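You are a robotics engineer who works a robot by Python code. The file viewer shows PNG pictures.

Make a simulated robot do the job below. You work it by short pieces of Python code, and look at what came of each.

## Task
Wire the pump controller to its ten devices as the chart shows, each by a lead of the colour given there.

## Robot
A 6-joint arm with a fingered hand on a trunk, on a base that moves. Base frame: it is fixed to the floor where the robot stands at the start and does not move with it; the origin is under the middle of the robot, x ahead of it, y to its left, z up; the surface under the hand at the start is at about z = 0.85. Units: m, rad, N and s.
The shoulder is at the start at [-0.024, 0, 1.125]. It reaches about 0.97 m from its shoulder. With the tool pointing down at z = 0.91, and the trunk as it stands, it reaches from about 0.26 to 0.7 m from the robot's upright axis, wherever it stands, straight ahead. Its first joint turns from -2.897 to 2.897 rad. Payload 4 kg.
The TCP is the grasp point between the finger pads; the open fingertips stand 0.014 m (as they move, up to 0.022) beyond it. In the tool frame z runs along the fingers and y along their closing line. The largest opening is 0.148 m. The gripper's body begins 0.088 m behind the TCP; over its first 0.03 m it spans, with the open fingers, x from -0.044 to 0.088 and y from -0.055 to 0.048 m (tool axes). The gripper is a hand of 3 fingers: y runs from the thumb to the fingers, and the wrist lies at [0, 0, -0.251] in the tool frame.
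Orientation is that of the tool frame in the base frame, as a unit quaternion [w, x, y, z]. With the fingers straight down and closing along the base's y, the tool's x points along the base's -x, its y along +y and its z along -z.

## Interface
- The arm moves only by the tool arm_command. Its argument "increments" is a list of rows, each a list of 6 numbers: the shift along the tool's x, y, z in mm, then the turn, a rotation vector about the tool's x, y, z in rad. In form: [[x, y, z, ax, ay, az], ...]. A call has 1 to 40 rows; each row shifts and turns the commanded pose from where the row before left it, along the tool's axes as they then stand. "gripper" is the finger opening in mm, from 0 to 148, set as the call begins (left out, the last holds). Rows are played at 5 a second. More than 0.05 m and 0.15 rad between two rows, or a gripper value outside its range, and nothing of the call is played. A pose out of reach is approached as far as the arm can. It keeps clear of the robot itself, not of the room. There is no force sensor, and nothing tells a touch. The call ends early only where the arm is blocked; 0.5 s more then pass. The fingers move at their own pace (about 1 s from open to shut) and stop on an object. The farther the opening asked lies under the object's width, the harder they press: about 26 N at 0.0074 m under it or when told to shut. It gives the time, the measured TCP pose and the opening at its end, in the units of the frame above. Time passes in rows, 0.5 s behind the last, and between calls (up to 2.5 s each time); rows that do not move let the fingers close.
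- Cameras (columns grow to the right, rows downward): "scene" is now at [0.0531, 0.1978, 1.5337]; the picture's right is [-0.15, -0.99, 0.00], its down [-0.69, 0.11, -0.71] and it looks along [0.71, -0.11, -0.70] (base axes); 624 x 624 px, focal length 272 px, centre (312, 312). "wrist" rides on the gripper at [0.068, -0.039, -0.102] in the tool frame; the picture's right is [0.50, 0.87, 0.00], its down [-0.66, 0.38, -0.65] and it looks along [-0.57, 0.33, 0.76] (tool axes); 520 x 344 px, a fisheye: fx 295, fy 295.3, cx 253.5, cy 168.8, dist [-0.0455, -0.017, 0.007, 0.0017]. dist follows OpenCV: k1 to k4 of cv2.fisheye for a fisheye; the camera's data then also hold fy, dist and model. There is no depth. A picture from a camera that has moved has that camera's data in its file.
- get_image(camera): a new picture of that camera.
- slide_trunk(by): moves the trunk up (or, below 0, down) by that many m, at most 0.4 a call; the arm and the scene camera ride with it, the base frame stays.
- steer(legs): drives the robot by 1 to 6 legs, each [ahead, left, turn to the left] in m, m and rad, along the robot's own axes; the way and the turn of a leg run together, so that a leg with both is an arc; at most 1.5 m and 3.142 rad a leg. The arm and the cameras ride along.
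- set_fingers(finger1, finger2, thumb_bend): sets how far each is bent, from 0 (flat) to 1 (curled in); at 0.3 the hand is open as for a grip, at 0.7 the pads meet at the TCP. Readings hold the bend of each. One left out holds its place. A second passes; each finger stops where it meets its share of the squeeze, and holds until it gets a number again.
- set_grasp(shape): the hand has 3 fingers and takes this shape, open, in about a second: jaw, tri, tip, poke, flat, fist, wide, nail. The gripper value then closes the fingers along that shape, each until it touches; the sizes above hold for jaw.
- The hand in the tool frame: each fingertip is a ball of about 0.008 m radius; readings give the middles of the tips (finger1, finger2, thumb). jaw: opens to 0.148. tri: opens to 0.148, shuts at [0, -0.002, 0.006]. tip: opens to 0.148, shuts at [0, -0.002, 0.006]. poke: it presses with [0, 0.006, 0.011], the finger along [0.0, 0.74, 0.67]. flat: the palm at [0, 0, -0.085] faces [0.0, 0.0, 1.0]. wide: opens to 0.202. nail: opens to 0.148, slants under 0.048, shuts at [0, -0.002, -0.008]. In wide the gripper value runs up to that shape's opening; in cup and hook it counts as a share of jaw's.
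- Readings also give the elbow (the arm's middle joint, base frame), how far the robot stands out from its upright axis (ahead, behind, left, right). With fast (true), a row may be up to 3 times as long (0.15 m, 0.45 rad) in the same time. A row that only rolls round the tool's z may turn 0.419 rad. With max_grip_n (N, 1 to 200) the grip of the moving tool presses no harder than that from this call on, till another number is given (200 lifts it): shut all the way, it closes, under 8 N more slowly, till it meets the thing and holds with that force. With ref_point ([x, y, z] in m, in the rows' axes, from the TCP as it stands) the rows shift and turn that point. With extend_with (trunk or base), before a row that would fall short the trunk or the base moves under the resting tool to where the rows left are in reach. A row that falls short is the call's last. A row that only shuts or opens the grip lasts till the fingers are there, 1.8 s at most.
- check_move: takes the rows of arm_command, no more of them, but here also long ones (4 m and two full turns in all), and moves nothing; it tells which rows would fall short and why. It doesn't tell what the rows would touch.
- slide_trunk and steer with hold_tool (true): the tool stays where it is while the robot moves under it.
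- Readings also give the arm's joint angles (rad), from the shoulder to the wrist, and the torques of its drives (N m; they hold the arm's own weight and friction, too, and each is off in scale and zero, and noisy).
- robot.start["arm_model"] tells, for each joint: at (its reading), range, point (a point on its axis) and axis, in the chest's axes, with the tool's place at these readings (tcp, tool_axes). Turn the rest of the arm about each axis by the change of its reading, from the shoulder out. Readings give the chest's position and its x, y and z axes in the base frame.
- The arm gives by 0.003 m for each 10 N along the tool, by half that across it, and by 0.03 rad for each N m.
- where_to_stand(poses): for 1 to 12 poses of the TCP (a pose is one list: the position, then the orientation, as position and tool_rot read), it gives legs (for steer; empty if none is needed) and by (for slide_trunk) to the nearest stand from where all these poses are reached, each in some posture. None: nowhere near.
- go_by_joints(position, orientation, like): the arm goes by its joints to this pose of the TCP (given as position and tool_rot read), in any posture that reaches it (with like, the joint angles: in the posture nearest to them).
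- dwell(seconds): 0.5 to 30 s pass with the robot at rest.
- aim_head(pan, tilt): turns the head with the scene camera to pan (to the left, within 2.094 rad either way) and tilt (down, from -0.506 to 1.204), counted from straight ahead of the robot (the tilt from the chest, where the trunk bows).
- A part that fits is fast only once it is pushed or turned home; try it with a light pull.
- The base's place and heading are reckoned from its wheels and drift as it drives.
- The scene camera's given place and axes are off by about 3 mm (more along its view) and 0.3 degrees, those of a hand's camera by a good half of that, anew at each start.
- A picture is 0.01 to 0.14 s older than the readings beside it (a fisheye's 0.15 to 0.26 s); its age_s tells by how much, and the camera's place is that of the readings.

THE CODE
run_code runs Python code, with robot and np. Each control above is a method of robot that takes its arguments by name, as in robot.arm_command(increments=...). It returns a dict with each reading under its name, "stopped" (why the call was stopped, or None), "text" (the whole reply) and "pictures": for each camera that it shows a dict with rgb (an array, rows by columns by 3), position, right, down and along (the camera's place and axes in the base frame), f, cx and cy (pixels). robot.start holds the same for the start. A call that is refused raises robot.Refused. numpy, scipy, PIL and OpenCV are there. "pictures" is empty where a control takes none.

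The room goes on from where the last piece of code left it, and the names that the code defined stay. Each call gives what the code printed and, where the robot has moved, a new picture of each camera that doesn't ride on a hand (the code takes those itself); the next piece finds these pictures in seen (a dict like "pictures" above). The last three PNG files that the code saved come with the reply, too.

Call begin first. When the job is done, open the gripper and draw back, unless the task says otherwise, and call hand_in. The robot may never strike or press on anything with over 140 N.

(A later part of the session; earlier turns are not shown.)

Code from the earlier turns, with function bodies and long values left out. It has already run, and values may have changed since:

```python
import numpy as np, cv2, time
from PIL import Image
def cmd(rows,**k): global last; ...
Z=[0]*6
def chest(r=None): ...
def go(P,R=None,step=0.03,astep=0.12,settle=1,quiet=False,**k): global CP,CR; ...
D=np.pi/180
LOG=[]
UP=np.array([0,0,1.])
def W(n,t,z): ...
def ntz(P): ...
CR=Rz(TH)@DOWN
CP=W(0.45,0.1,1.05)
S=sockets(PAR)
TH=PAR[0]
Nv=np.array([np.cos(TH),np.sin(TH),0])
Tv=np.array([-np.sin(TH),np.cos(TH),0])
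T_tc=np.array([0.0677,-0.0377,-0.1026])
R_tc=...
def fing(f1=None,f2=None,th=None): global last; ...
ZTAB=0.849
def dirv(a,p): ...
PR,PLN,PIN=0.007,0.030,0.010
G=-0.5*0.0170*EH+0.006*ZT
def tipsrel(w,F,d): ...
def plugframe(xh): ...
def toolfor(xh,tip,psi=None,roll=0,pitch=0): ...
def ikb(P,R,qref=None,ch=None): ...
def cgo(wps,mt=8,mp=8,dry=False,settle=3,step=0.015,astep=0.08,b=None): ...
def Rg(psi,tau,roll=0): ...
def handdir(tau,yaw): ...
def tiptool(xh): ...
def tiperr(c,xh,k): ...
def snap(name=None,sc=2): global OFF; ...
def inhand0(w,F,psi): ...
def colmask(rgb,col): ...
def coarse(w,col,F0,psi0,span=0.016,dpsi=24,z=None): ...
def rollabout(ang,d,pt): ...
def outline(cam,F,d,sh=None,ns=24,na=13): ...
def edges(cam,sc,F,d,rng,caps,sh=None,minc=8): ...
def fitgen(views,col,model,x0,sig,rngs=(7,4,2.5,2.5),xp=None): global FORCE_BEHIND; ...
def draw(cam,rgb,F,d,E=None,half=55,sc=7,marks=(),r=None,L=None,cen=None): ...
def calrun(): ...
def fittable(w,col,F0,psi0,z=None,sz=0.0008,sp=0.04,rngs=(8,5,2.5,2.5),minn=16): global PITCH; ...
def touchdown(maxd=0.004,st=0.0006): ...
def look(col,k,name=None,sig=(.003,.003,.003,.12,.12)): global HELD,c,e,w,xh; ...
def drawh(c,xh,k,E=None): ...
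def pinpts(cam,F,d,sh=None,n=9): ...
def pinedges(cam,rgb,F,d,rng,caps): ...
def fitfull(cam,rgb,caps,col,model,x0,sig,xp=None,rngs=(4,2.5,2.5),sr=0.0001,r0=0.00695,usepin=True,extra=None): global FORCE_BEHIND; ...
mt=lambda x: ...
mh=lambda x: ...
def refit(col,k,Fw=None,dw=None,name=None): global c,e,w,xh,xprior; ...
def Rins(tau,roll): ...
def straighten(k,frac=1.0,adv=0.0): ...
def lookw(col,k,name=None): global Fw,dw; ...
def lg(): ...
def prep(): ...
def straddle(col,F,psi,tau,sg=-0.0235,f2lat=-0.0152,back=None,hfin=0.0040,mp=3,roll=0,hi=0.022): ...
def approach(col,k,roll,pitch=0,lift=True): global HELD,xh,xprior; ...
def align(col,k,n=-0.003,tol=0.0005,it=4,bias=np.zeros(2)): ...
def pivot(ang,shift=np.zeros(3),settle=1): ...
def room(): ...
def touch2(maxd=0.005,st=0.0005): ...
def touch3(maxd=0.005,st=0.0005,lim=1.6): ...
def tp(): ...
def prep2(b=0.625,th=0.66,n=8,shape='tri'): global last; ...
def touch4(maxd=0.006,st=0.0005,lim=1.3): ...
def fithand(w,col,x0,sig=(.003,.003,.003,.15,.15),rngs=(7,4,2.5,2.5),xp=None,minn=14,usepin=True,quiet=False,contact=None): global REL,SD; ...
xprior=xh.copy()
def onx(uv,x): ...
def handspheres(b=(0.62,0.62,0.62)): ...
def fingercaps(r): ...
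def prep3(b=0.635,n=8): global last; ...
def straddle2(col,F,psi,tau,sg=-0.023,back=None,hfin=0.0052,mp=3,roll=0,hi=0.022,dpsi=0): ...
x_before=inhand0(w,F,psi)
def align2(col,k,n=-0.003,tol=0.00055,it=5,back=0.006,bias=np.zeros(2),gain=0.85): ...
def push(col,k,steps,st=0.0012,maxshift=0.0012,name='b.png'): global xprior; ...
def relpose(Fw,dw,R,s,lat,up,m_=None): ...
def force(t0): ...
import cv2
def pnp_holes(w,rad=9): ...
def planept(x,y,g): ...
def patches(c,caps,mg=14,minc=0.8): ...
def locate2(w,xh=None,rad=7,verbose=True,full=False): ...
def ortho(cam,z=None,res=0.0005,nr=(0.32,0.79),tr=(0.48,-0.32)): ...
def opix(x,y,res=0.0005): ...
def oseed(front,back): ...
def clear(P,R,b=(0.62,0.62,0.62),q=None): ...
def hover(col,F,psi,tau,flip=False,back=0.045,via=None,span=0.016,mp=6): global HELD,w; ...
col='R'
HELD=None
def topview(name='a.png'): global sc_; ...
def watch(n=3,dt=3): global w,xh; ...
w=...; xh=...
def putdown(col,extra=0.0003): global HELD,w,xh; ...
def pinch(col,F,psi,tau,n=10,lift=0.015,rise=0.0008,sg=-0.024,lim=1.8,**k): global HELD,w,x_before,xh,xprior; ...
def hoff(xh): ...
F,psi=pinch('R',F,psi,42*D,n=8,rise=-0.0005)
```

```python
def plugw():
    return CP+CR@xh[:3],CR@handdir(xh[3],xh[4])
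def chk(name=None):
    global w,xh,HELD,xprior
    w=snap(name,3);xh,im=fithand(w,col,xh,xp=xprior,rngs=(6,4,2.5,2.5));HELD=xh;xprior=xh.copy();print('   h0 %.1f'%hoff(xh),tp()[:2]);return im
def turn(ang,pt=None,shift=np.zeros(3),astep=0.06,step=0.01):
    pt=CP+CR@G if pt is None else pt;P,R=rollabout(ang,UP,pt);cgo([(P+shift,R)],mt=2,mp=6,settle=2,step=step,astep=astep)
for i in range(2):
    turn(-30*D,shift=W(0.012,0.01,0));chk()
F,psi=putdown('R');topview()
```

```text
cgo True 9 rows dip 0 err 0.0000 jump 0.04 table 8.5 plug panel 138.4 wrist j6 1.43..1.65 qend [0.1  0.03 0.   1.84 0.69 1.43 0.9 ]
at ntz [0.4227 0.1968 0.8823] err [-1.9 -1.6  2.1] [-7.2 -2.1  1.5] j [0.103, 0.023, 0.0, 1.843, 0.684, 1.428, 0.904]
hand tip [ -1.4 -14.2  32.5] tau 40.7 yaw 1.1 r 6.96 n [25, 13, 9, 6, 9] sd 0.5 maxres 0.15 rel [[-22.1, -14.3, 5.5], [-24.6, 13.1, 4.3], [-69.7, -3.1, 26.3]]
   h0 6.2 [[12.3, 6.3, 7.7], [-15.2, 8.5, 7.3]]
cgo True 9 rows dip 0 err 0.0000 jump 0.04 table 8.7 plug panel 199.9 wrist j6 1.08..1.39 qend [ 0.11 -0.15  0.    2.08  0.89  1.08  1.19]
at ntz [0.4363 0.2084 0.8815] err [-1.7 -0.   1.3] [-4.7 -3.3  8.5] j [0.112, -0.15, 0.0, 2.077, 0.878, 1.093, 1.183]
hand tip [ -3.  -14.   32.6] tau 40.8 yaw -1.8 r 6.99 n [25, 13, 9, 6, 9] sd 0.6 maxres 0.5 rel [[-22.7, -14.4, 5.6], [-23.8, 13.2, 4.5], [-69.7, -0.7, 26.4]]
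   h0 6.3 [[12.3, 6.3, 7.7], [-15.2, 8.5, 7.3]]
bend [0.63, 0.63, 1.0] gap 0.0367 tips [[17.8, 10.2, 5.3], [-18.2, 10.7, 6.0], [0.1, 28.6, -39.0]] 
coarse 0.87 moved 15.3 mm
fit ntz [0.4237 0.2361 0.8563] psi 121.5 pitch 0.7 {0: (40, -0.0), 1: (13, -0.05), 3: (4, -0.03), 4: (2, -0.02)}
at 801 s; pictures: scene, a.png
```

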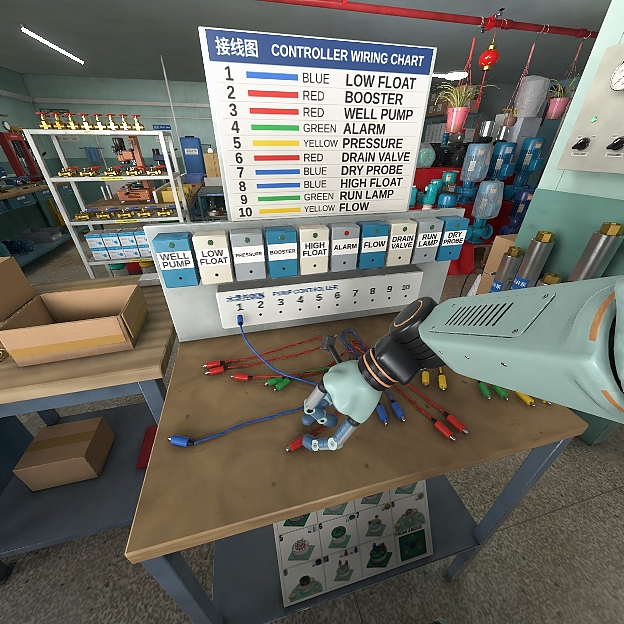

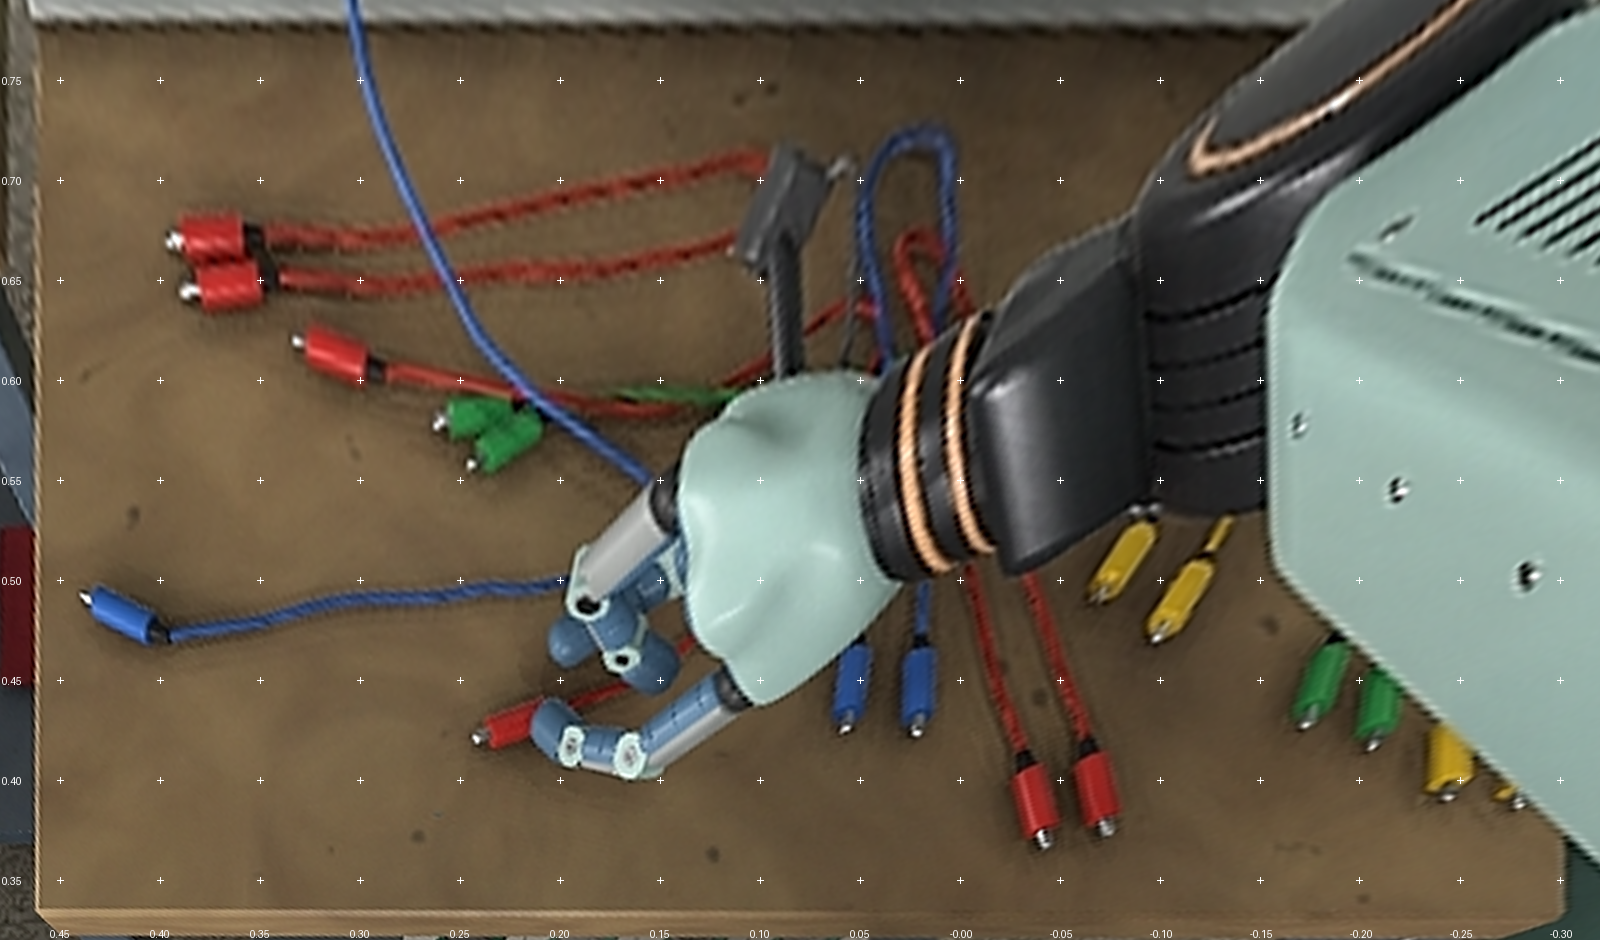

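```python
F,psi=pinch('R',F,psi,55*D,n=9,rise=0.0004,hfin=0.0042)
```

```text
cgo True 8 rows dip 0 err 0.0000 jump 0.06 table 16.8 tip panel 167.1 wrist j6 1.16..1.57 qend [0.13 0.13 0.   1.79 0.84 1.57 0.81]
at ntz [0.43   0.2152 0.8934] err [-1.7 -0.1  3.3] [-2.3  1.2  8.8] j [0.133, 0.129, 0.0, 1.792, 0.836, 1.581, 0.812]
fit ntz [0.4237 0.2354 0.8568] psi 121.8 pitch -0.3 {0: (24, -0.04), 1: (13, -0.03), 3: (9, 0.13), 4: (6, 0.15)}
tips rel plug (along,left,up) f1,f2,th [[-24.3, -17.0, 17.9], [-24.2, 19.0, 17.0], [-70.7, 0.7, 28.7]]
fit ntz [0.4238 0.2358 0.8564] psi 121.4 pitch 0.1 {0: (25, 0.01), 1: (13, -0.04), 3: (9, 0.09), 4: (6, 0.12)}
tips rel plug (along,left,up) f1,f2,th [[-24.1, -18.1, 10.5], [-24.2, 17.9, 9.8], [-70.6, -0.6, 21.4]]
fit ntz [0.4237 0.236  0.8562] psi 121.5 pitch 0.1 {0: (32, 0.09), 1: (13, -0.04), 3: (9, 0.1), 4: (6, 0.15)}
tips rel plug (along,left,up) f1,f2,th [[-24.2, -18.1, 4.8], [-24.2, 17.9, 4.0], [-70.7, -0.6, 15.7]]
tq [-0.56, -16.1, 0.22, -6.35, 0.72, 0.61, 0.04] j [0.129, 0.157, 0.0, 1.812, 0.834, 1.545, 0.778]
bend [0.65, 0.65, 1.0] gap 0.0362 tips [[15.7, 7.8, 6.3], [-15.1, 8.2, 6.7], [-0.1, 28.1, -38.8]] 
  down 0.5 dtq [-0.05  0.25  0.08] dz 0.0 [0 0 0]
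  down 1.0 dtq [0.05 0.37 0.02] dz -1.1 [0 0 0]
  down 1.5 dtq [ 0.54 -0.11  0.12] dz -1.2 [0 0 0]
  down 2.0 dtq [0.24 0.19 0.03] dz -1.2 [0 0 0]
  down 2.5 dtq [-0.11  0.34  0.  ] dz -2.7 [0 0 0]
  down 3.0 dtq [-0.26  0.03  0.04] dz -3.6 [0 0 0]
  down 3.5 dtq [-0.03  0.31 -0.04] dz -2.8 [1 1 1]
  down 4.0 dtq [-0.17  0.8  -0.21] dz -4.0 [1 1 1]
  down 4.5 dtq [ 1.28  1.2  -0.61] dz -3.6 [1 1 1]
fit ntz [0.4215 0.2366 0.8565] psi 127.1 pitch -0.0 {0: (32, 0.04), 1: (13, 0.02), 3: (9, 0.33), 4: (6, 0.38)}
tips rel plug (along,left,up) f1,f2,th [[-24.3, -15.2, 1.7], [-21.8, 16.0, 1.8], [-70.7, 4.9, 11.5]]
bend [0.66, 0.66, 1.0] gap 0.0371 tips [[13.1, 6.0, 6.7], [-12.9, 7.3, 7.5], [0.2, 28.1, -38.3]] 
   815.9 [0.66, 0.66, 1.0] [[13.1, 6.0, 6.7], [-12.9, 7.3, 7.5], [0.2, 28.1, -38.3]] [-0.76, -14.82, 0.03, -5.78, 0.51, 0.23, -0.03]
hand tip [-2.7 -8.8 37.3] tau 54.0 yaw -3.4 r 6.98 n [20, 13, 9, 6, 9] sd 1.0 maxres 0.34 rel [[-23.8, -14.1, 4.3], [-24.1, 11.8, 3.9], [-73.6, 2.0, 14.5]]
   818.3 [0.66, 0.65, 0.99] [[13.3, 6.6, 8.7], [-12.5, 8.0, 7.4], [0.2, 28.1, -38.3]] [-0.47, -15.19, 0.47, -6.01, 0.78, 0.64, 0.0]
depth 4.1 h0 5.4
at 818 s; pictures: scene, b.png, a.png
```

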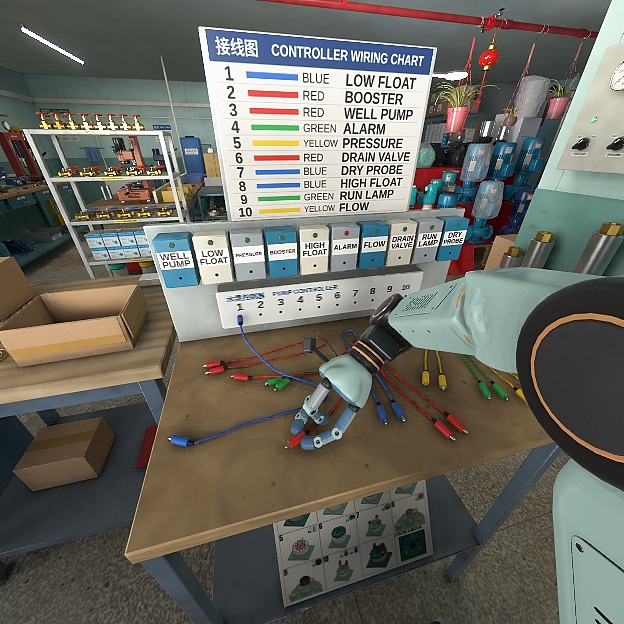

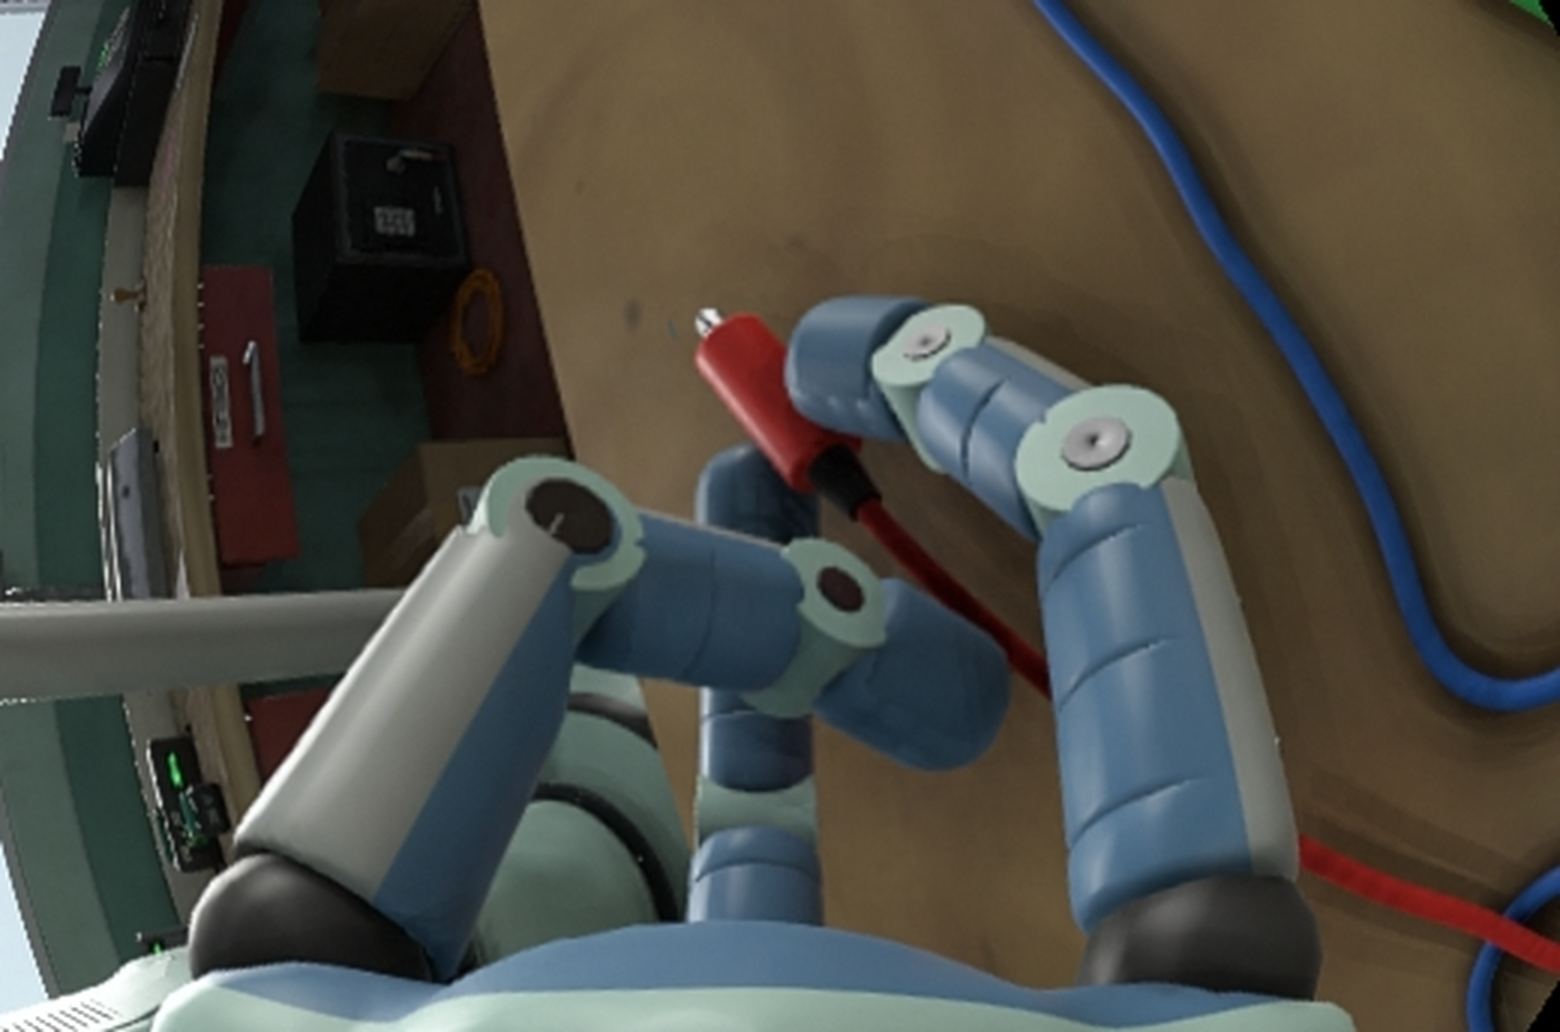

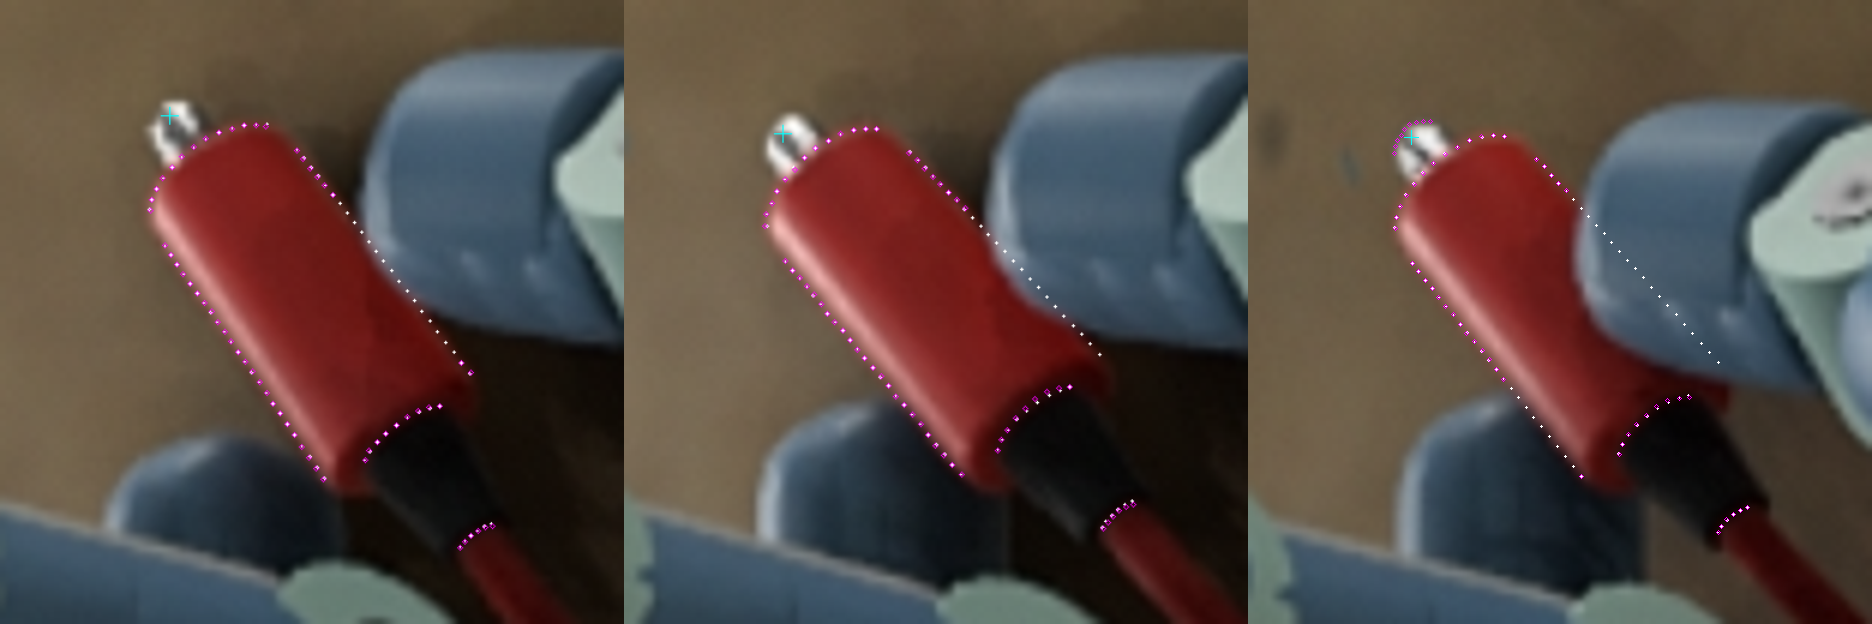

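```python
x54=np.array([0,0.0072-0.024*np.cos(54*D),0.006+0.024*np.sin(54*D)+0.002,54*D,0])
ch0=chest()
for dt,dz in((0,0),(0,0.1),(0.2,0),(0.3,0),(0.3,0.1)):
    ch=(ch0[0]+dt*Tv+dz*UP,ch0[1]);print('base left',dt,'up',dz)
    for k_ in(1,2,4,6,9,10,13,16,19):
        o=[]
        for roll in(0,15,30):
            P,R=toolfor(x54,S[k_]+0.005*Nv,roll=roll*D);q,e_=ikb(P,R,ch=ch);o.append('%5.2f %5.2f %5.2f%s'%(q[4],q[5],q[6],'*' if e_>1e-3 else ' '))
        print('  ',k_,' | '.join(o))
```

```text
base left 0 up 0
   1 -1.04  0.43 -1.99  | -0.72  0.21 -2.11  |  1.07  0.10  2.58 
   2 -0.94  0.34 -2.12  | -0.21  0.15 -2.65  |  1.34  0.20  2.28 
   4 -0.28  0.19 -2.85  |  0.92  0.25  2.43  |  1.41  0.43  2.14 
   6  0.76  0.26  2.33  |  1.17  0.45  2.11  |  1.39  0.65  2.10 
   9  1.09  0.54  1.91  |  1.20  0.75  2.01  |  1.32  0.93  2.12 
   10 -0.86  0.93 -2.22  | -0.73  0.72 -2.10  | -0.57  0.48 -2.01 
   13 -0.49  0.57 -2.61  | -0.02  0.46 -2.84  |  0.58  0.42  3.00*
   16  0.51  0.57  2.59  |  0.84  0.71  2.50  |  1.09  0.85  2.49 
   19  0.86  0.94  2.23  |  0.99  1.13  2.39  |  1.13  1.28  2.57 
base left 0 up 0.1
   1 -1.63  0.35 -1.36  | -2.22  0.15 -0.60  |  2.69  0.22  0.95 
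   2 -1.77  0.26 -1.26  | -2.86  0.11  0.09* |  2.35  0.29  1.24 
   4 -2.60  0.09 -0.53  |  2.07  0.22  1.26  |  1.95  0.46  1.54 
   6  1.96  0.18  1.11  |  1.73  0.41  1.51  |  1.73  0.63  1.69 
   9  1.53  0.45  1.43  |  1.48  0.67  1.66  |  1.50  0.87  1.84 
   10 -1.05  0.74 -1.93  | -1.00  0.51 -1.77  | -1.02  0.27 -1.54 
   13 -0.81  0.34 -2.26  | -0.01  0.18 -2.86  |  1.21  0.25  2.40 
   16  0.83  0.35  2.23  |  1.14  0.54  2.13  |  1.33  0.74  2.15 
   19  1.05  0.75  1.93  |  1.13  0.95  2.10  |  1.23  1.13  2.26 
base left 0.2 up 0
   1  0.34  0.19  2.78  |  1.10  0.35  2.22  |  1.41  0.55  2.11 
   2  0.76  0.26  2.33  |  1.17  0.45  2.11  |  1.39  0.65  2.10 
   4  1.05  0.44  1.98  |  1.21  0.65  2.02  |  1.34  0.84  2.10 
   6  1.10  0.63  1.88  |  1.19  0.83  2.02  |  1.29  1.02  2.15 
   9  1.03  0.90  1.97  |  1.08  1.12  2.21  |  1.17  1.30  2.47*
   10 -0.57  0.60 -2.53  | -0.14  0.46 -2.72  |  0.46  0.39 -3.00*
   13  0.43  0.55  2.68  |  0.80  0.67  2.55  |  1.08  0.81  2.51 
   16  0.85  0.90  2.23  |  0.99  1.09  2.37  |  1.13  1.23  2.52 
   19  0.85  1.23  2.33* |  0.98  1.33  2.46* |  1.12  1.42  2.60*
base left 0.3 up 0
   1  0.96  0.35  2.10  |  1.20  0.56  2.05  |  1.37  0.75  2.09 
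   2  1.05  0.44  1.98  |  1.21  0.65  2.02  |  1.34  0.84  2.10 
   4  1.10  0.63  1.88  |  1.19  0.83  2.02  |  1.29  1.02  2.15 
   6  1.07  0.80  1.91  |  1.13  1.01  2.10  |  1.22  1.19  2.30 
   9  0.95  1.07  2.11* |  1.05  1.21  2.26* |  1.16  1.33  2.38*
   10 -0.16  0.50 -2.98  |  0.38  0.49  3.00  |  0.87  0.56  2.74 
   13  0.72  0.69  2.36  |  0.94  0.86  2.39  |  1.13  1.00  2.45 
   16  0.84  1.16  2.33  |  0.99  1.26  2.45* |  1.13  1.35  2.56*
   19  0.85  1.21  2.27* |  0.97  1.32  2.41* |  1.09  1.41  2.55*
base left 0.3 up 0.1
   1  1.75  0.27  1.28  |  1.63  0.50  1.57  |  1.64  0.71  1.74 
   2  1.62  0.36  1.36  |  1.55  0.58  1.62  |  1.57  0.79  1.78 
   4  1.44  0.53  1.48  |  1.41  0.74  1.71  |  1.44  0.94  1.89 
   6  1.30  0.69  1.61  |  1.28  0.90  1.84  |  1.32  1.09  2.05 
   9  0.98  1.05  2.07  |  1.03  1.24  2.33* |  1.18  1.26  2.39*
   10 -0.31  0.23 -2.81  |  0.76  0.26  2.60  |  1.32  0.42  2.24 
   13  1.00  0.49  2.02  |  1.17  0.70  2.07  |  1.31  0.88  2.15 
   16  1.01  0.90  1.99  |  1.08  1.11  2.21  |  1.16  1.31  2.50 
   19  0.89  1.14  2.19* |  1.00  1.26  2.33* |  1.11  1.36  2.47*
at 818 s; pictures: none, as the robot has not moved
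```

```python
chk()
for i in range(3):
    turn(-30*D,shift=W(0.01,0.005,0.004));im=chk('b.png')
topview()
```

```text
hand tip [-2.9 -8.8 37.7] tau 53.7 yaw -3.1 r 6.99 n [19, 13, 9, 6, 9] sd 1.0 maxres 0.28 rel [[-24.0, -14.4, 4.8], [-24.5, 11.4, 4.5], [-73.9, 1.4, 15.3]]
   h0 5.9 [[13.3, 6.6, 8.7], [-12.5, 8.0, 7.4]]
cgo True 9 rows dip 0 err 0.0000 jump 0.04 table 10.1 plug panel 175.9 wrist j6 1.22..1.52 qend [ 0.18 -0.07  0.    2.11  1.12  1.22  0.94]
at ntz [0.4396 0.2194 0.887 ] err [-2.4 -1.7  2.4] [-6.7 -2.5  3.9] j [0.18, -0.082, 0.0, 2.115, 1.108, 1.216, 0.944]
hand tip [-3.7 -8.1 38.2] tau 54.3 yaw -4.5 r 6.95 n [18, 13, 9, 6, 9] sd 1.2 maxres 0.74 rel [[-24.5, -14.4, 5.3], [-24.4, 11.4, 4.9], [-74.0, 2.6, 15.3]]
   h0 6.4 [[13.3, 6.6, 8.7], [-12.5, 8.0, 7.4]]
cgo True 9 rows dip 0 err 0.0000 jump 0.06 table 13.3 plug panel 211.5 cam j6 0.73..1.17 qend [ 0.05 -0.3   0.    2.38  1.45  0.73  1.09]
at ntz [0.4508 0.2253 0.8898] err [-1.4 -0.5  1.2] [-6.9 -0.3  6.4] j [0.045, -0.309, 0.0, 2.374, 1.433, 0.728, 1.107]
hand tip [-4.5 -8.1 37.9] tau 52.7 yaw -6.2 r 6.98 n [22, 13, 7, 6, 9] sd 1.0 maxres 0.34 rel [[-24.6, -14.2, 6.0], [-23.9, 12.3, 3.5], [-73.3, 4.3, 17.4]]
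   h0 7.2 [[13.3, 6.6, 8.7], [-13.1, 9.9, 8.5]]
cgo False 104 rows dip 0.5 err 0.0000 jump 0.52 table -3.7 plug panel 207.2 pip-plug0 j6 0.05..0.71 qend [-0.39 -0.4   0.    2.47 -2.59  0.14 -0.61]
Traceback (most recent call last):
  File "code149", line 3, in <module>
    turn(-30*D,shift=W(0.01,0.005,0.004));im=chk('b.png')
    ~~~~^^^^^^^^^^^^^^^^^^^^^^^^^^^^^^^^^
  File "code146", line 7, in turn
    pt=CP+CR@G if pt is None else pt;P,R=rollabout(ang,UP,pt);cgo([(P+shift,R)],mt=2,mp=6,settle=2,step=step,astep=astep)
                                                              ~~~^^^^^^^^^^^^^^^^^^^^^^^^^^^^^^^^^^^^^^^^^^^^^^^^^^^^^^^^
  File "code30", line 42, in cgo
    if not ok: raise RuntimeError('plan rejected')
               ^^^^^^^^^^^^^^^^^^^^^^^^^^^^^^^^^^^
RuntimeError: plan rejected
at 823 s; pictures: scene, b.png
```

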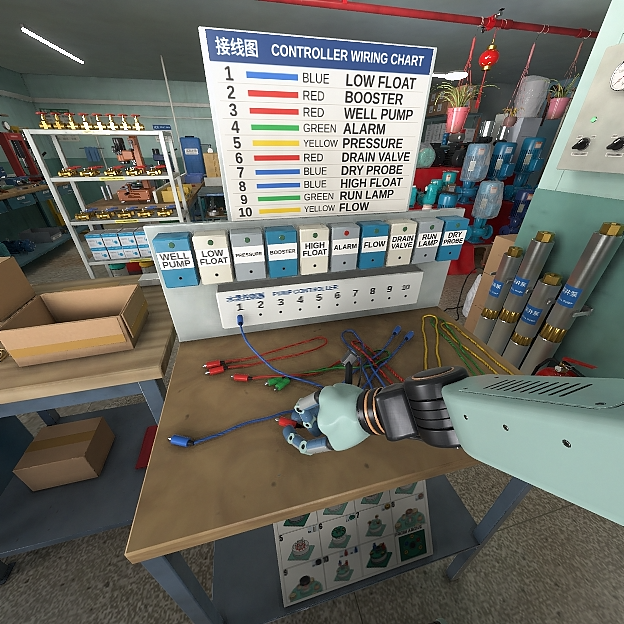

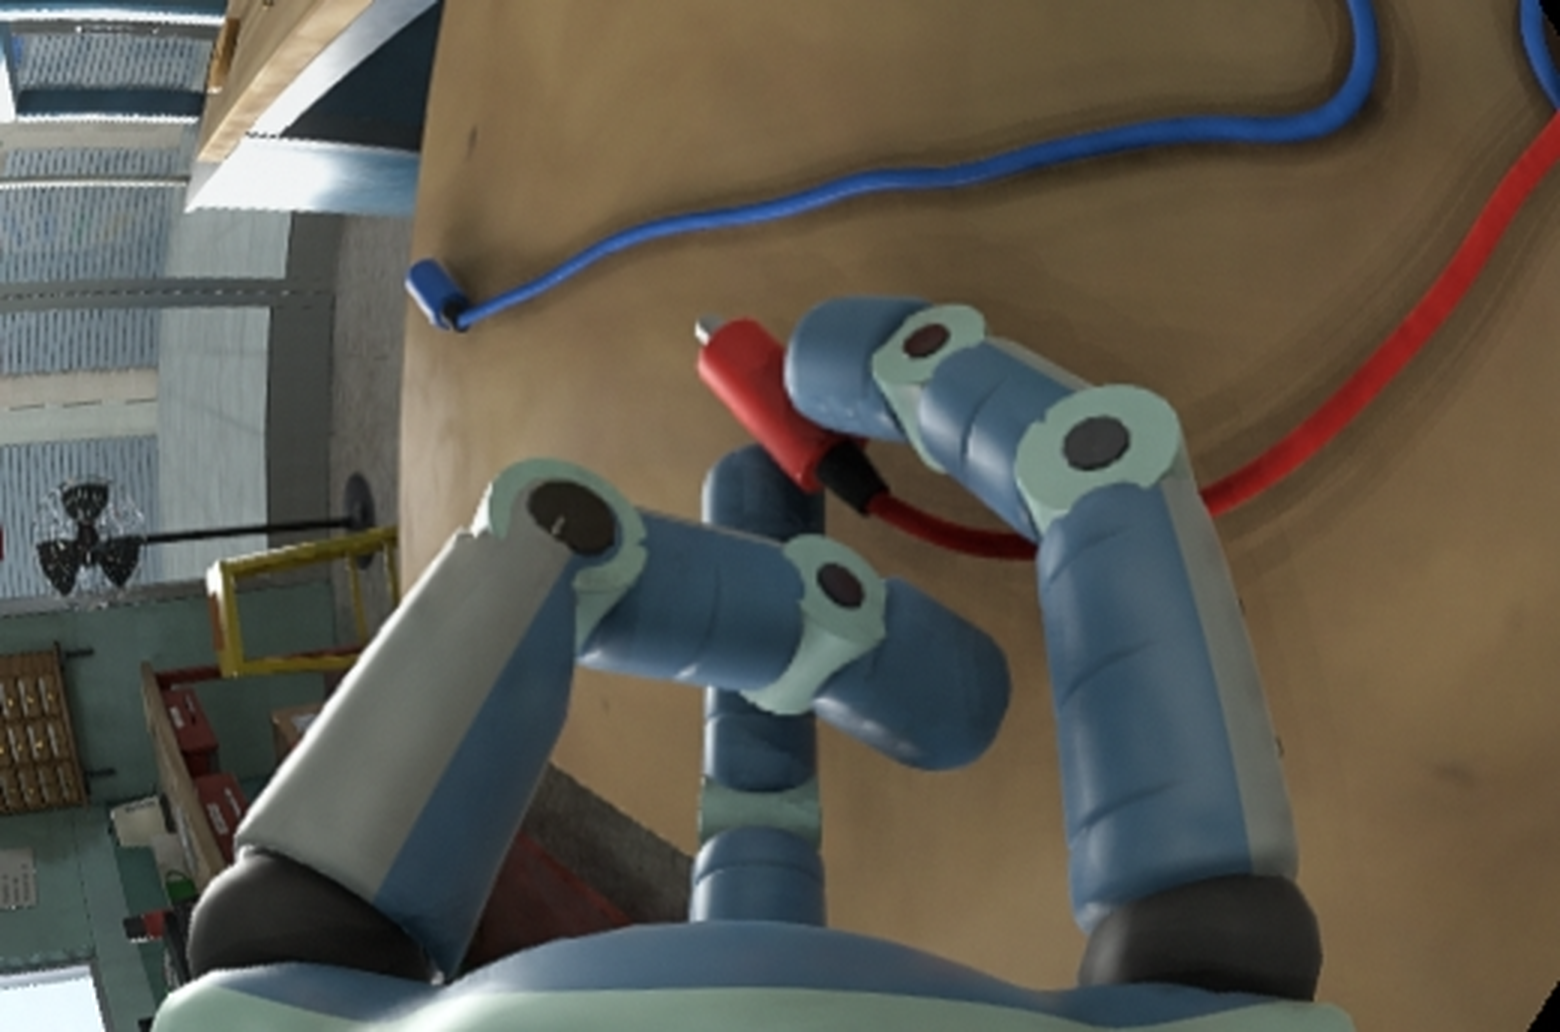

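```python
turn(55*D,shift=W(-0.025,-0.01,-0.004));chk()
F,psi=putdown('R')
go(CP+0.05*UP,step=0.02,settle=0,quiet=True)
def camlook(C,hd=None,h=0.16,name='b.png',tilt=0):
    "put the wrist camera over table point C, looking through the free upper part of the picture"
    global w
    hd=TH+np.pi/2 if hd is None else hd
    R=Rg(hd,tilt*D);v=R@R_tc@np.array([0,-0.36,0.93]);v/=np.linalg.norm(v)
    Pc=C-v*h/abs(v[2]);cgo([(Pc-R@T_tc,R)],step=0.025,astep=0.12,settle=2);w=snap(name,3)
camlook(W(0.6,0.03,ZTAB),hd=130*D,h=0.19);ortho(w,res=0.00025,nr=(0.46,0.75),tr=(0.25,-0.15)).save('a.png')
```

```text
cgo True 17 rows dip 0 err 0.0000 jump 0.07 table 11.5 plug panel 187.5 wrist j6 0.77..1.51 qend [0.15 0.09 0.   1.87 0.88 1.51 0.81]
at ntz [0.425  0.2158 0.8873] err [-2.4 -0.3  2.7] [0.4 0.5 4.3] j [0.152, 0.091, 0.0, 1.869, 0.878, 1.518, 0.817]
hand tip [-3.7 -8.5 37.4] tau 49.4 yaw -5.9 r 7.02 n [19, 13, 4, 2, 9] sd 1.0 maxres 0.4 rel [[-24.6, -12.1, 9.1], [-23.8, 11.2, 5.4], [-71.9, 4.4, 21.5]]
   h0 8.6 [[11.8, 5.8, 6.8], [-11.5, 9.6, 8.0]]
bend [0.64, 0.64, 1.0] gap 0.0362 tips [[17.2, 10.0, 6.4], [-16.8, 11.0, 6.2], [-0.1, 28.3, -38.5]] 
coarse 0.73 moved 0.4 mm
fit ntz [0.4168 0.2385 0.8567] psi 121.3 pitch 0.2 {0: (24, -0.02), 1: (13, -0.02), 3: (9, 0.13), 4: (6, 0.25)}
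cgo True 11 rows dip 0 err 0.0000 jump 0.08 table 66.7 tip panel 74.2 cam j6 1.52..1.60 qend [0.12 0.29 0.   1.08 0.03 1.52 0.96]
at ntz [0.5951 0.0258 0.9424] err [0.8 3.1 6. ] [-1.9 -0.7 10.5] j [0.112, 0.295, 0.0, 1.066, 0.024, 1.538, 0.953]
at 839 s; pictures: scene, b.png, a.png
```

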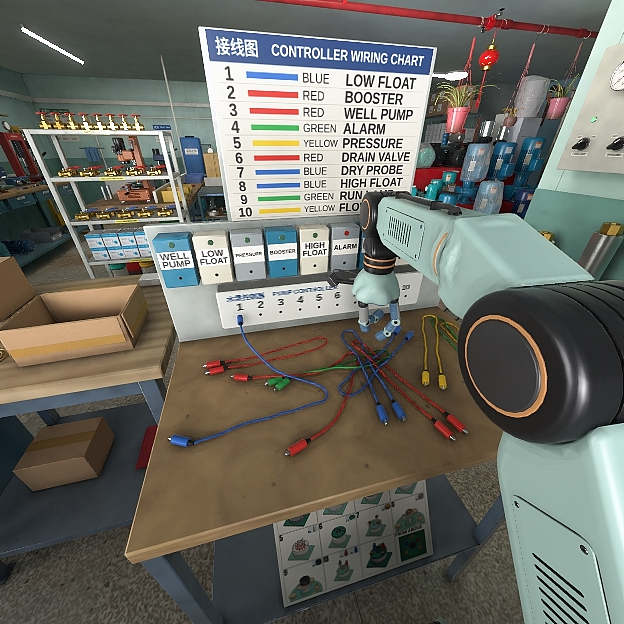

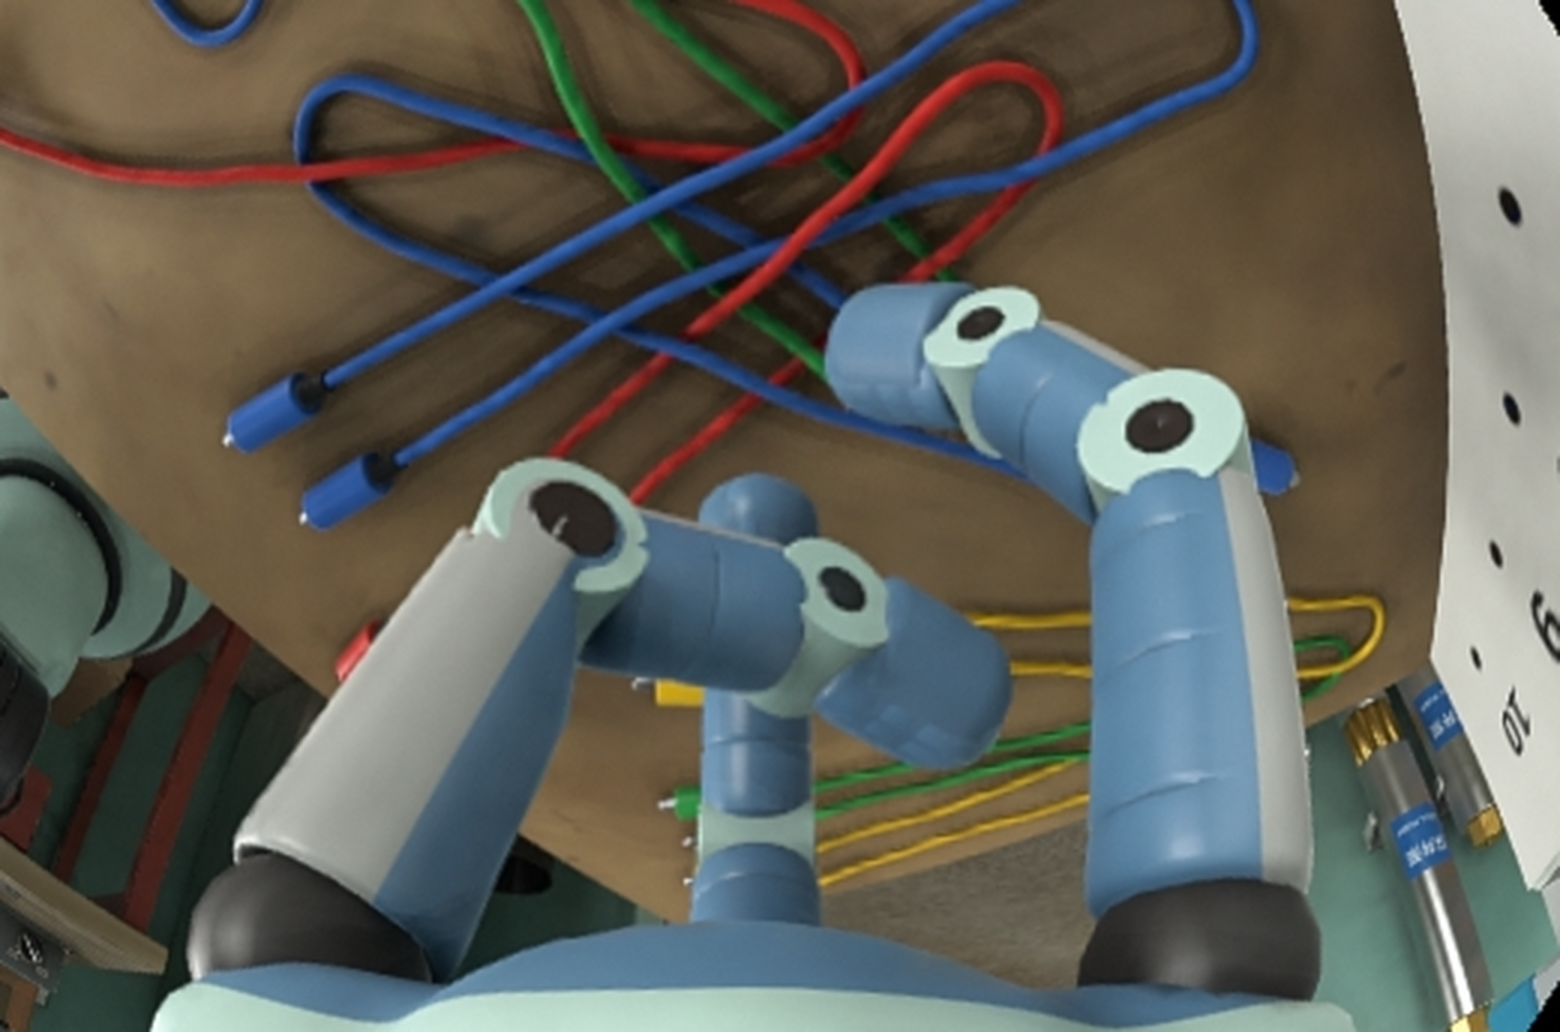

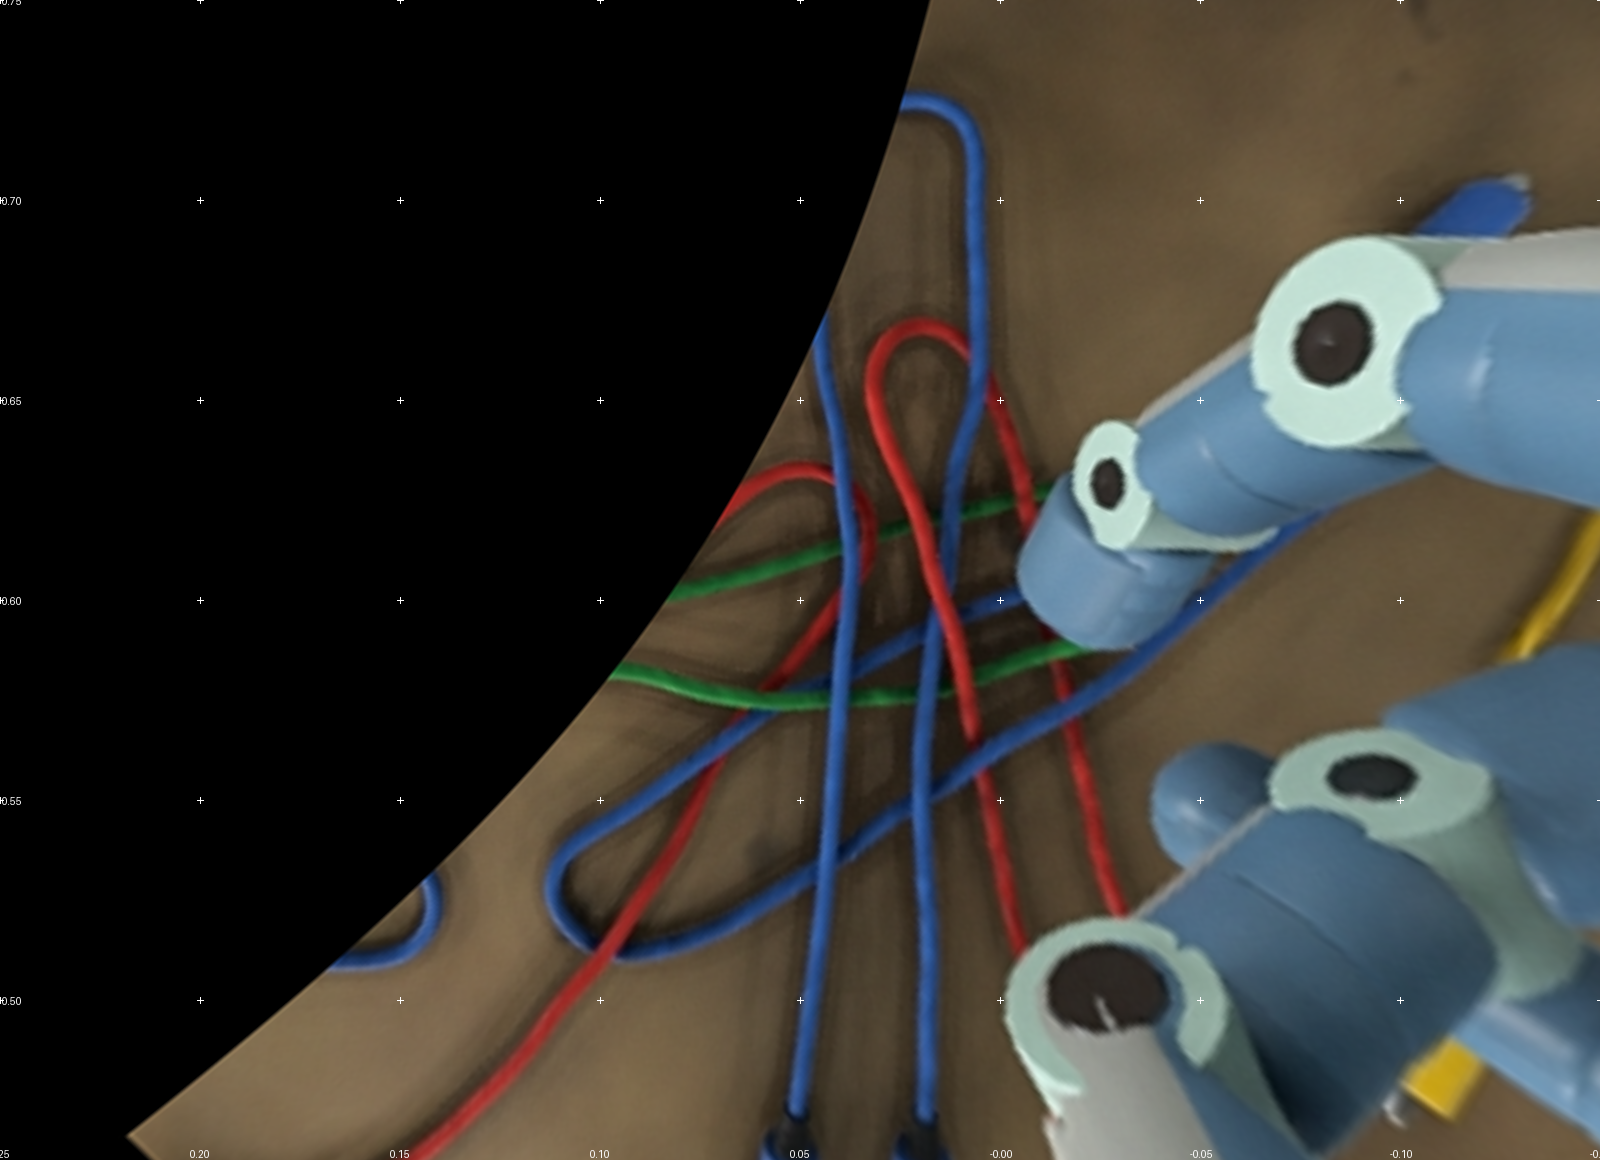

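```python
x0=np.array([0,0.0072-0.024*np.cos(44*D)+0.003,0.006+0.024*np.sin(44*D)+0.003,44*D,0]);xx=x0.copy()
for i,w_ in enumerate(LOG):
    r=w_['r']
    if 560<r['time_s']<692 and r['bend'][2]>0.95 and 0.64<r['bend'][0]<0.68:
        try:
            print(i,r['time_s'],np.round(ntz(w_['P']),3),np.round(np.array(r['fingertips'])[:2]*1000,1).tolist(),end=' ')
            xx,im=fithand(w_,'B',xx,xp=x0,quiet=True,minn=-1);print('h0 %.1f tau %.1f yaw %.1f'%(hoff(xx),xx[3]/D,xx[4]/D),np.round(REL[:2]*1000,1).tolist())
        except Exception as ex: print(ex);xx=x0.copy()
```

```text
246 626.8 [0.71  0.327 0.87 ] [[14.2, 7.7, 5.3], [-14.8, 9.1, 4.8]] h0 5.3 tau 42.3 yaw -7.0 [[-23.2, -15.1, 5.5], [-21.0, 13.8, 4.9]]
247 630.1 [0.71  0.327 0.869] [[12.0, 7.0, 6.0], [-11.7, 6.5, 6.5]] h0 5.4 tau 41.1 yaw -2.8 [[-23.8, -12.6, 5.5], [-22.0, 11.0, 5.4]]
248 631.8 [0.705 0.327 0.883] [[12.4, 7.9, 6.8], [-13.4, 6.7, 7.5]] h0 5.6 tau 41.8 yaw -0.1 [[-22.7, -13.3, 4.6], [-21.3, 12.5, 4.8]]
249 632.8 [0.705 0.327 0.883] [[12.4, 7.9, 6.8], [-13.4, 6.7, 7.5]] h0 5.6 tau 41.9 yaw -0.2 [[-22.7, -13.3, 4.6], [-21.3, 12.5, 4.8]]
250 637.1 [0.677 0.301 0.95 ] [[11.3, 9.2, 6.9], [-13.4, 6.7, 7.5]] h0 5.4 tau 40.5 yaw 0.1 [[-23.3, -11.9, 3.4], [-21.0, 12.8, 4.6]]
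251 638.2 [0.692 0.302 0.948] [[11.3, 9.2, 6.9], [-13.4, 6.7, 7.5]] h0 6.4 tau 39.3 yaw 0.6 [[-23.5, -12.5, 4.4], [-21.4, 12.2, 5.6]]
252 639.8 [0.704 0.3   0.949] [[11.3, 9.2, 6.9], [-13.4, 6.7, 7.5]] h0 6.1 tau 40.3 yaw 0.2 [[-23.4, -12.4, 4.2], [-21.2, 12.3, 5.3]]
253 641.5 [0.703 0.302 0.948] [[11.3, 9.2, 6.9], [-13.4, 6.7, 7.5]] h0 6.1 tau 40.4 yaw -0.1 [[-23.5, -12.3, 4.1], [-21.1, 12.4, 5.2]]
254 643.0 [0.704 0.301 0.949] [[11.3, 9.2, 6.9], [-13.4, 6.7, 7.5]] h0 6.5 tau 39.6 yaw 0.4 [[-23.5, -12.6, 4.5], [-21.3, 12.1, 5.7]]
255 644.6 [0.703 0.301 0.947] [[11.3, 9.2, 6.9], [-13.4, 6.7, 7.5]] h0 6.2 tau 40.2 yaw 0.1 [[-23.5, -12.4, 4.2], [-21.2, 12.3, 5.4]]
256 646.2 [0.703 0.3   0.949] [[11.3, 9.2, 6.9], [-13.4, 6.7, 7.5]] h0 6.2 tau 40.0 yaw 0.2 [[-23.5, -12.4, 4.2], [-21.2, 12.3, 5.3]]
257 646.2 [0.703 0.3   0.949] [[11.3, 9.2, 6.9], [-13.4, 6.7, 7.5]] h0 6.5 tau 39.4 yaw 0.5 [[-23.5, -12.6, 4.5], [-21.4, 12.1, 5.7]]
258 647.0 [0.705 0.3   0.948] [[11.3, 9.2, 6.9], [-13.4, 6.7, 7.5]] h0 6.1 tau 40.1 yaw 0.2 [[-23.4, -12.3, 4.1], [-21.2, 12.4, 5.3]]
259 648.6 [0.707 0.302 0.948] [[11.3, 9.2, 6.9], [-13.4, 6.7, 7.5]] h0 5.7 tau 38.8 yaw 0.3 [[-23.1, -12.2, 3.8], [-20.9, 12.5, 4.9]]
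260 649.4 [0.707 0.301 0.948] [[11.3, 9.2, 6.9], [-13.1, 8.2, 6.0]] h0 6.4 tau 38.0 yaw 0.3 [[-23.0, -12.5, 4.5], [-22.9, 11.9, 5.8]]
261 650.1 [0.708 0.301 0.948] [[11.3, 9.2, 6.9], [-11.9, 8.1, 7.2]] h0 5.8 tau 39.3 yaw 0.4 [[-22.4, -11.9, 3.9], [-21.5, 11.3, 4.3]]
262 651.5 [0.71  0.301 0.949] [[11.2, 10.5, 6.8], [-11.9, 8.1, 7.2]] h0 6.0 tau 37.6 yaw -0.0 [[-23.0, -11.8, 3.4], [-20.8, 11.3, 4.5]]
263 652.2 [0.71  0.301 0.948] [[11.2, 10.5, 6.8], [-11.0, 8.7, 7.2]] h0 6.5 tau 38.2 yaw 0.2 [[-22.6, -11.9, 3.9], [-21.0, 10.3, 4.7]]
264 653.0 [0.711 0.301 0.948] [[12.4, 11.7, 7.5], [-11.0, 8.7, 7.2]] h0 7.1 tau 35.9 yaw 1.2 [[-22.5, -13.2, 3.2], [-20.7, 10.2, 5.2]]
265 653.8 [0.712 0.301 0.948] [[12.4, 11.7, 7.5], [-12.0, 9.7, 6.6]] h0 6.9 tau 36.9 yaw 0.7 [[-21.9, -13.0, 3.0], [-21.2, 11.4, 5.0]]
266 654.8 [0.713 0.301 0.948] [[12.4, 11.7, 7.5], [-12.0, 9.7, 6.6]] h0 7.6 tau 35.3 yaw 1.4 [[-21.1, -13.2, 3.7], [-20.6, 11.3, 5.6]]
267 655.5 [0.713 0.302 0.95 ] [[12.4, 11.7, 7.5], [-12.0, 9.7, 6.6]] h0 7.7 tau 38.3 yaw 1.8 [[-21.1, -13.2, 3.7], [-20.8, 11.2, 5.7]]
268 657.0 [0.714 0.302 0.95 ] [[12.6, 12.2, 7.0], [-12.0, 9.7, 6.6]] h0 8.3 tau 38.5 yaw 2.5 [[-20.8, -13.6, 4.4], [-20.1, 11.1, 6.2]]
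269 658.8 [0.716 0.301 0.951] [[12.8, 12.7, 7.0], [-12.0, 9.7, 6.6]] h0 8.6 tau 36.9 yaw 0.7 [[-20.5, -13.5, 4.5], [-18.7, 11.4, 6.6]]
270 659.5 [0.717 0.301 0.951] [[12.6, 12.2, 7.2], [-12.0, 9.7, 6.6]] h0 8.7 tau 35.4 yaw 0.4 [[-18.2, -12.7, 4.9], [-16.7, 11.9, 6.8]]
271 660.4 [0.716 0.301 0.949] [[11.2, 10.6, 6.7], [-12.3, 9.0, 6.9]] h0 8.5 tau 35.7 yaw -1.2 [[-17.9, -11.2, 5.9], [-16.0, 12.2, 6.7]]
274 665.9 [0.693 0.299 0.942] [[11.4, 7.7, 5.9], [-12.0, 6.8, 4.7]] h0 3.3 tau 35.7 yaw 2.0 [[-22.1, -13.1, 3.1], [-22.9, 10.3, 4.6]]
275 667.2 [0.694 0.299 0.941] [[11.4, 7.7, 5.9], [-12.0, 6.8, 4.7]] h0 3.0 tau 39.6 yaw 0.1 [[-22.4, -12.4, 2.8], [-22.5, 11.0, 4.3]]
276 668.5 [0.695 0.299 0.942] [[11.4, 7.7, 5.9], [-11.7, 7.0, 4.4]] h0 3.2 tau 39.4 yaw 0.8 [[-22.4, -13.0, 3.0], [-23.1, 10.1, 4.6]]
277 669.8 [0.697 0.299 0.941] [[12.4, 6.2, 5.4], [-11.7, 7.0, 4.4]] h0 3.7 tau 37.2 yaw 0.7 [[-20.8, -13.3, 4.8], [-22.4, 10.8, 5.1]]
278 671.0 [0.699 0.299 0.943] [[11.6, 8.6, 6.3], [-13.0, 7.4, 6.7]] h0 4.0 tau 37.7 yaw -0.3 [[-23.6, -12.5, 2.9], [-22.3, 12.1, 3.3]]
279 672.3 [0.694 0.298 0.942] [[13.3, 7.5, 7.4], [-11.9, 8.2, 7.4]] h0 0.4 tau 45.8 yaw -3.6 [[-28.1, -13.5, -0.8], [-27.0, 11.6, -1.3]]
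282 676.1 [0.694 0.298 0.942] [[10.0, 6.7, 6.7], [-8.1, 6.5, 6.3]] h0 -2.0 tau 49.9 yaw -6.7 [[-32.8, -7.7, -2.1], [-30.8, 10.3, -1.7]]
at 839 s; pictures: none, as the robot has not moved
```

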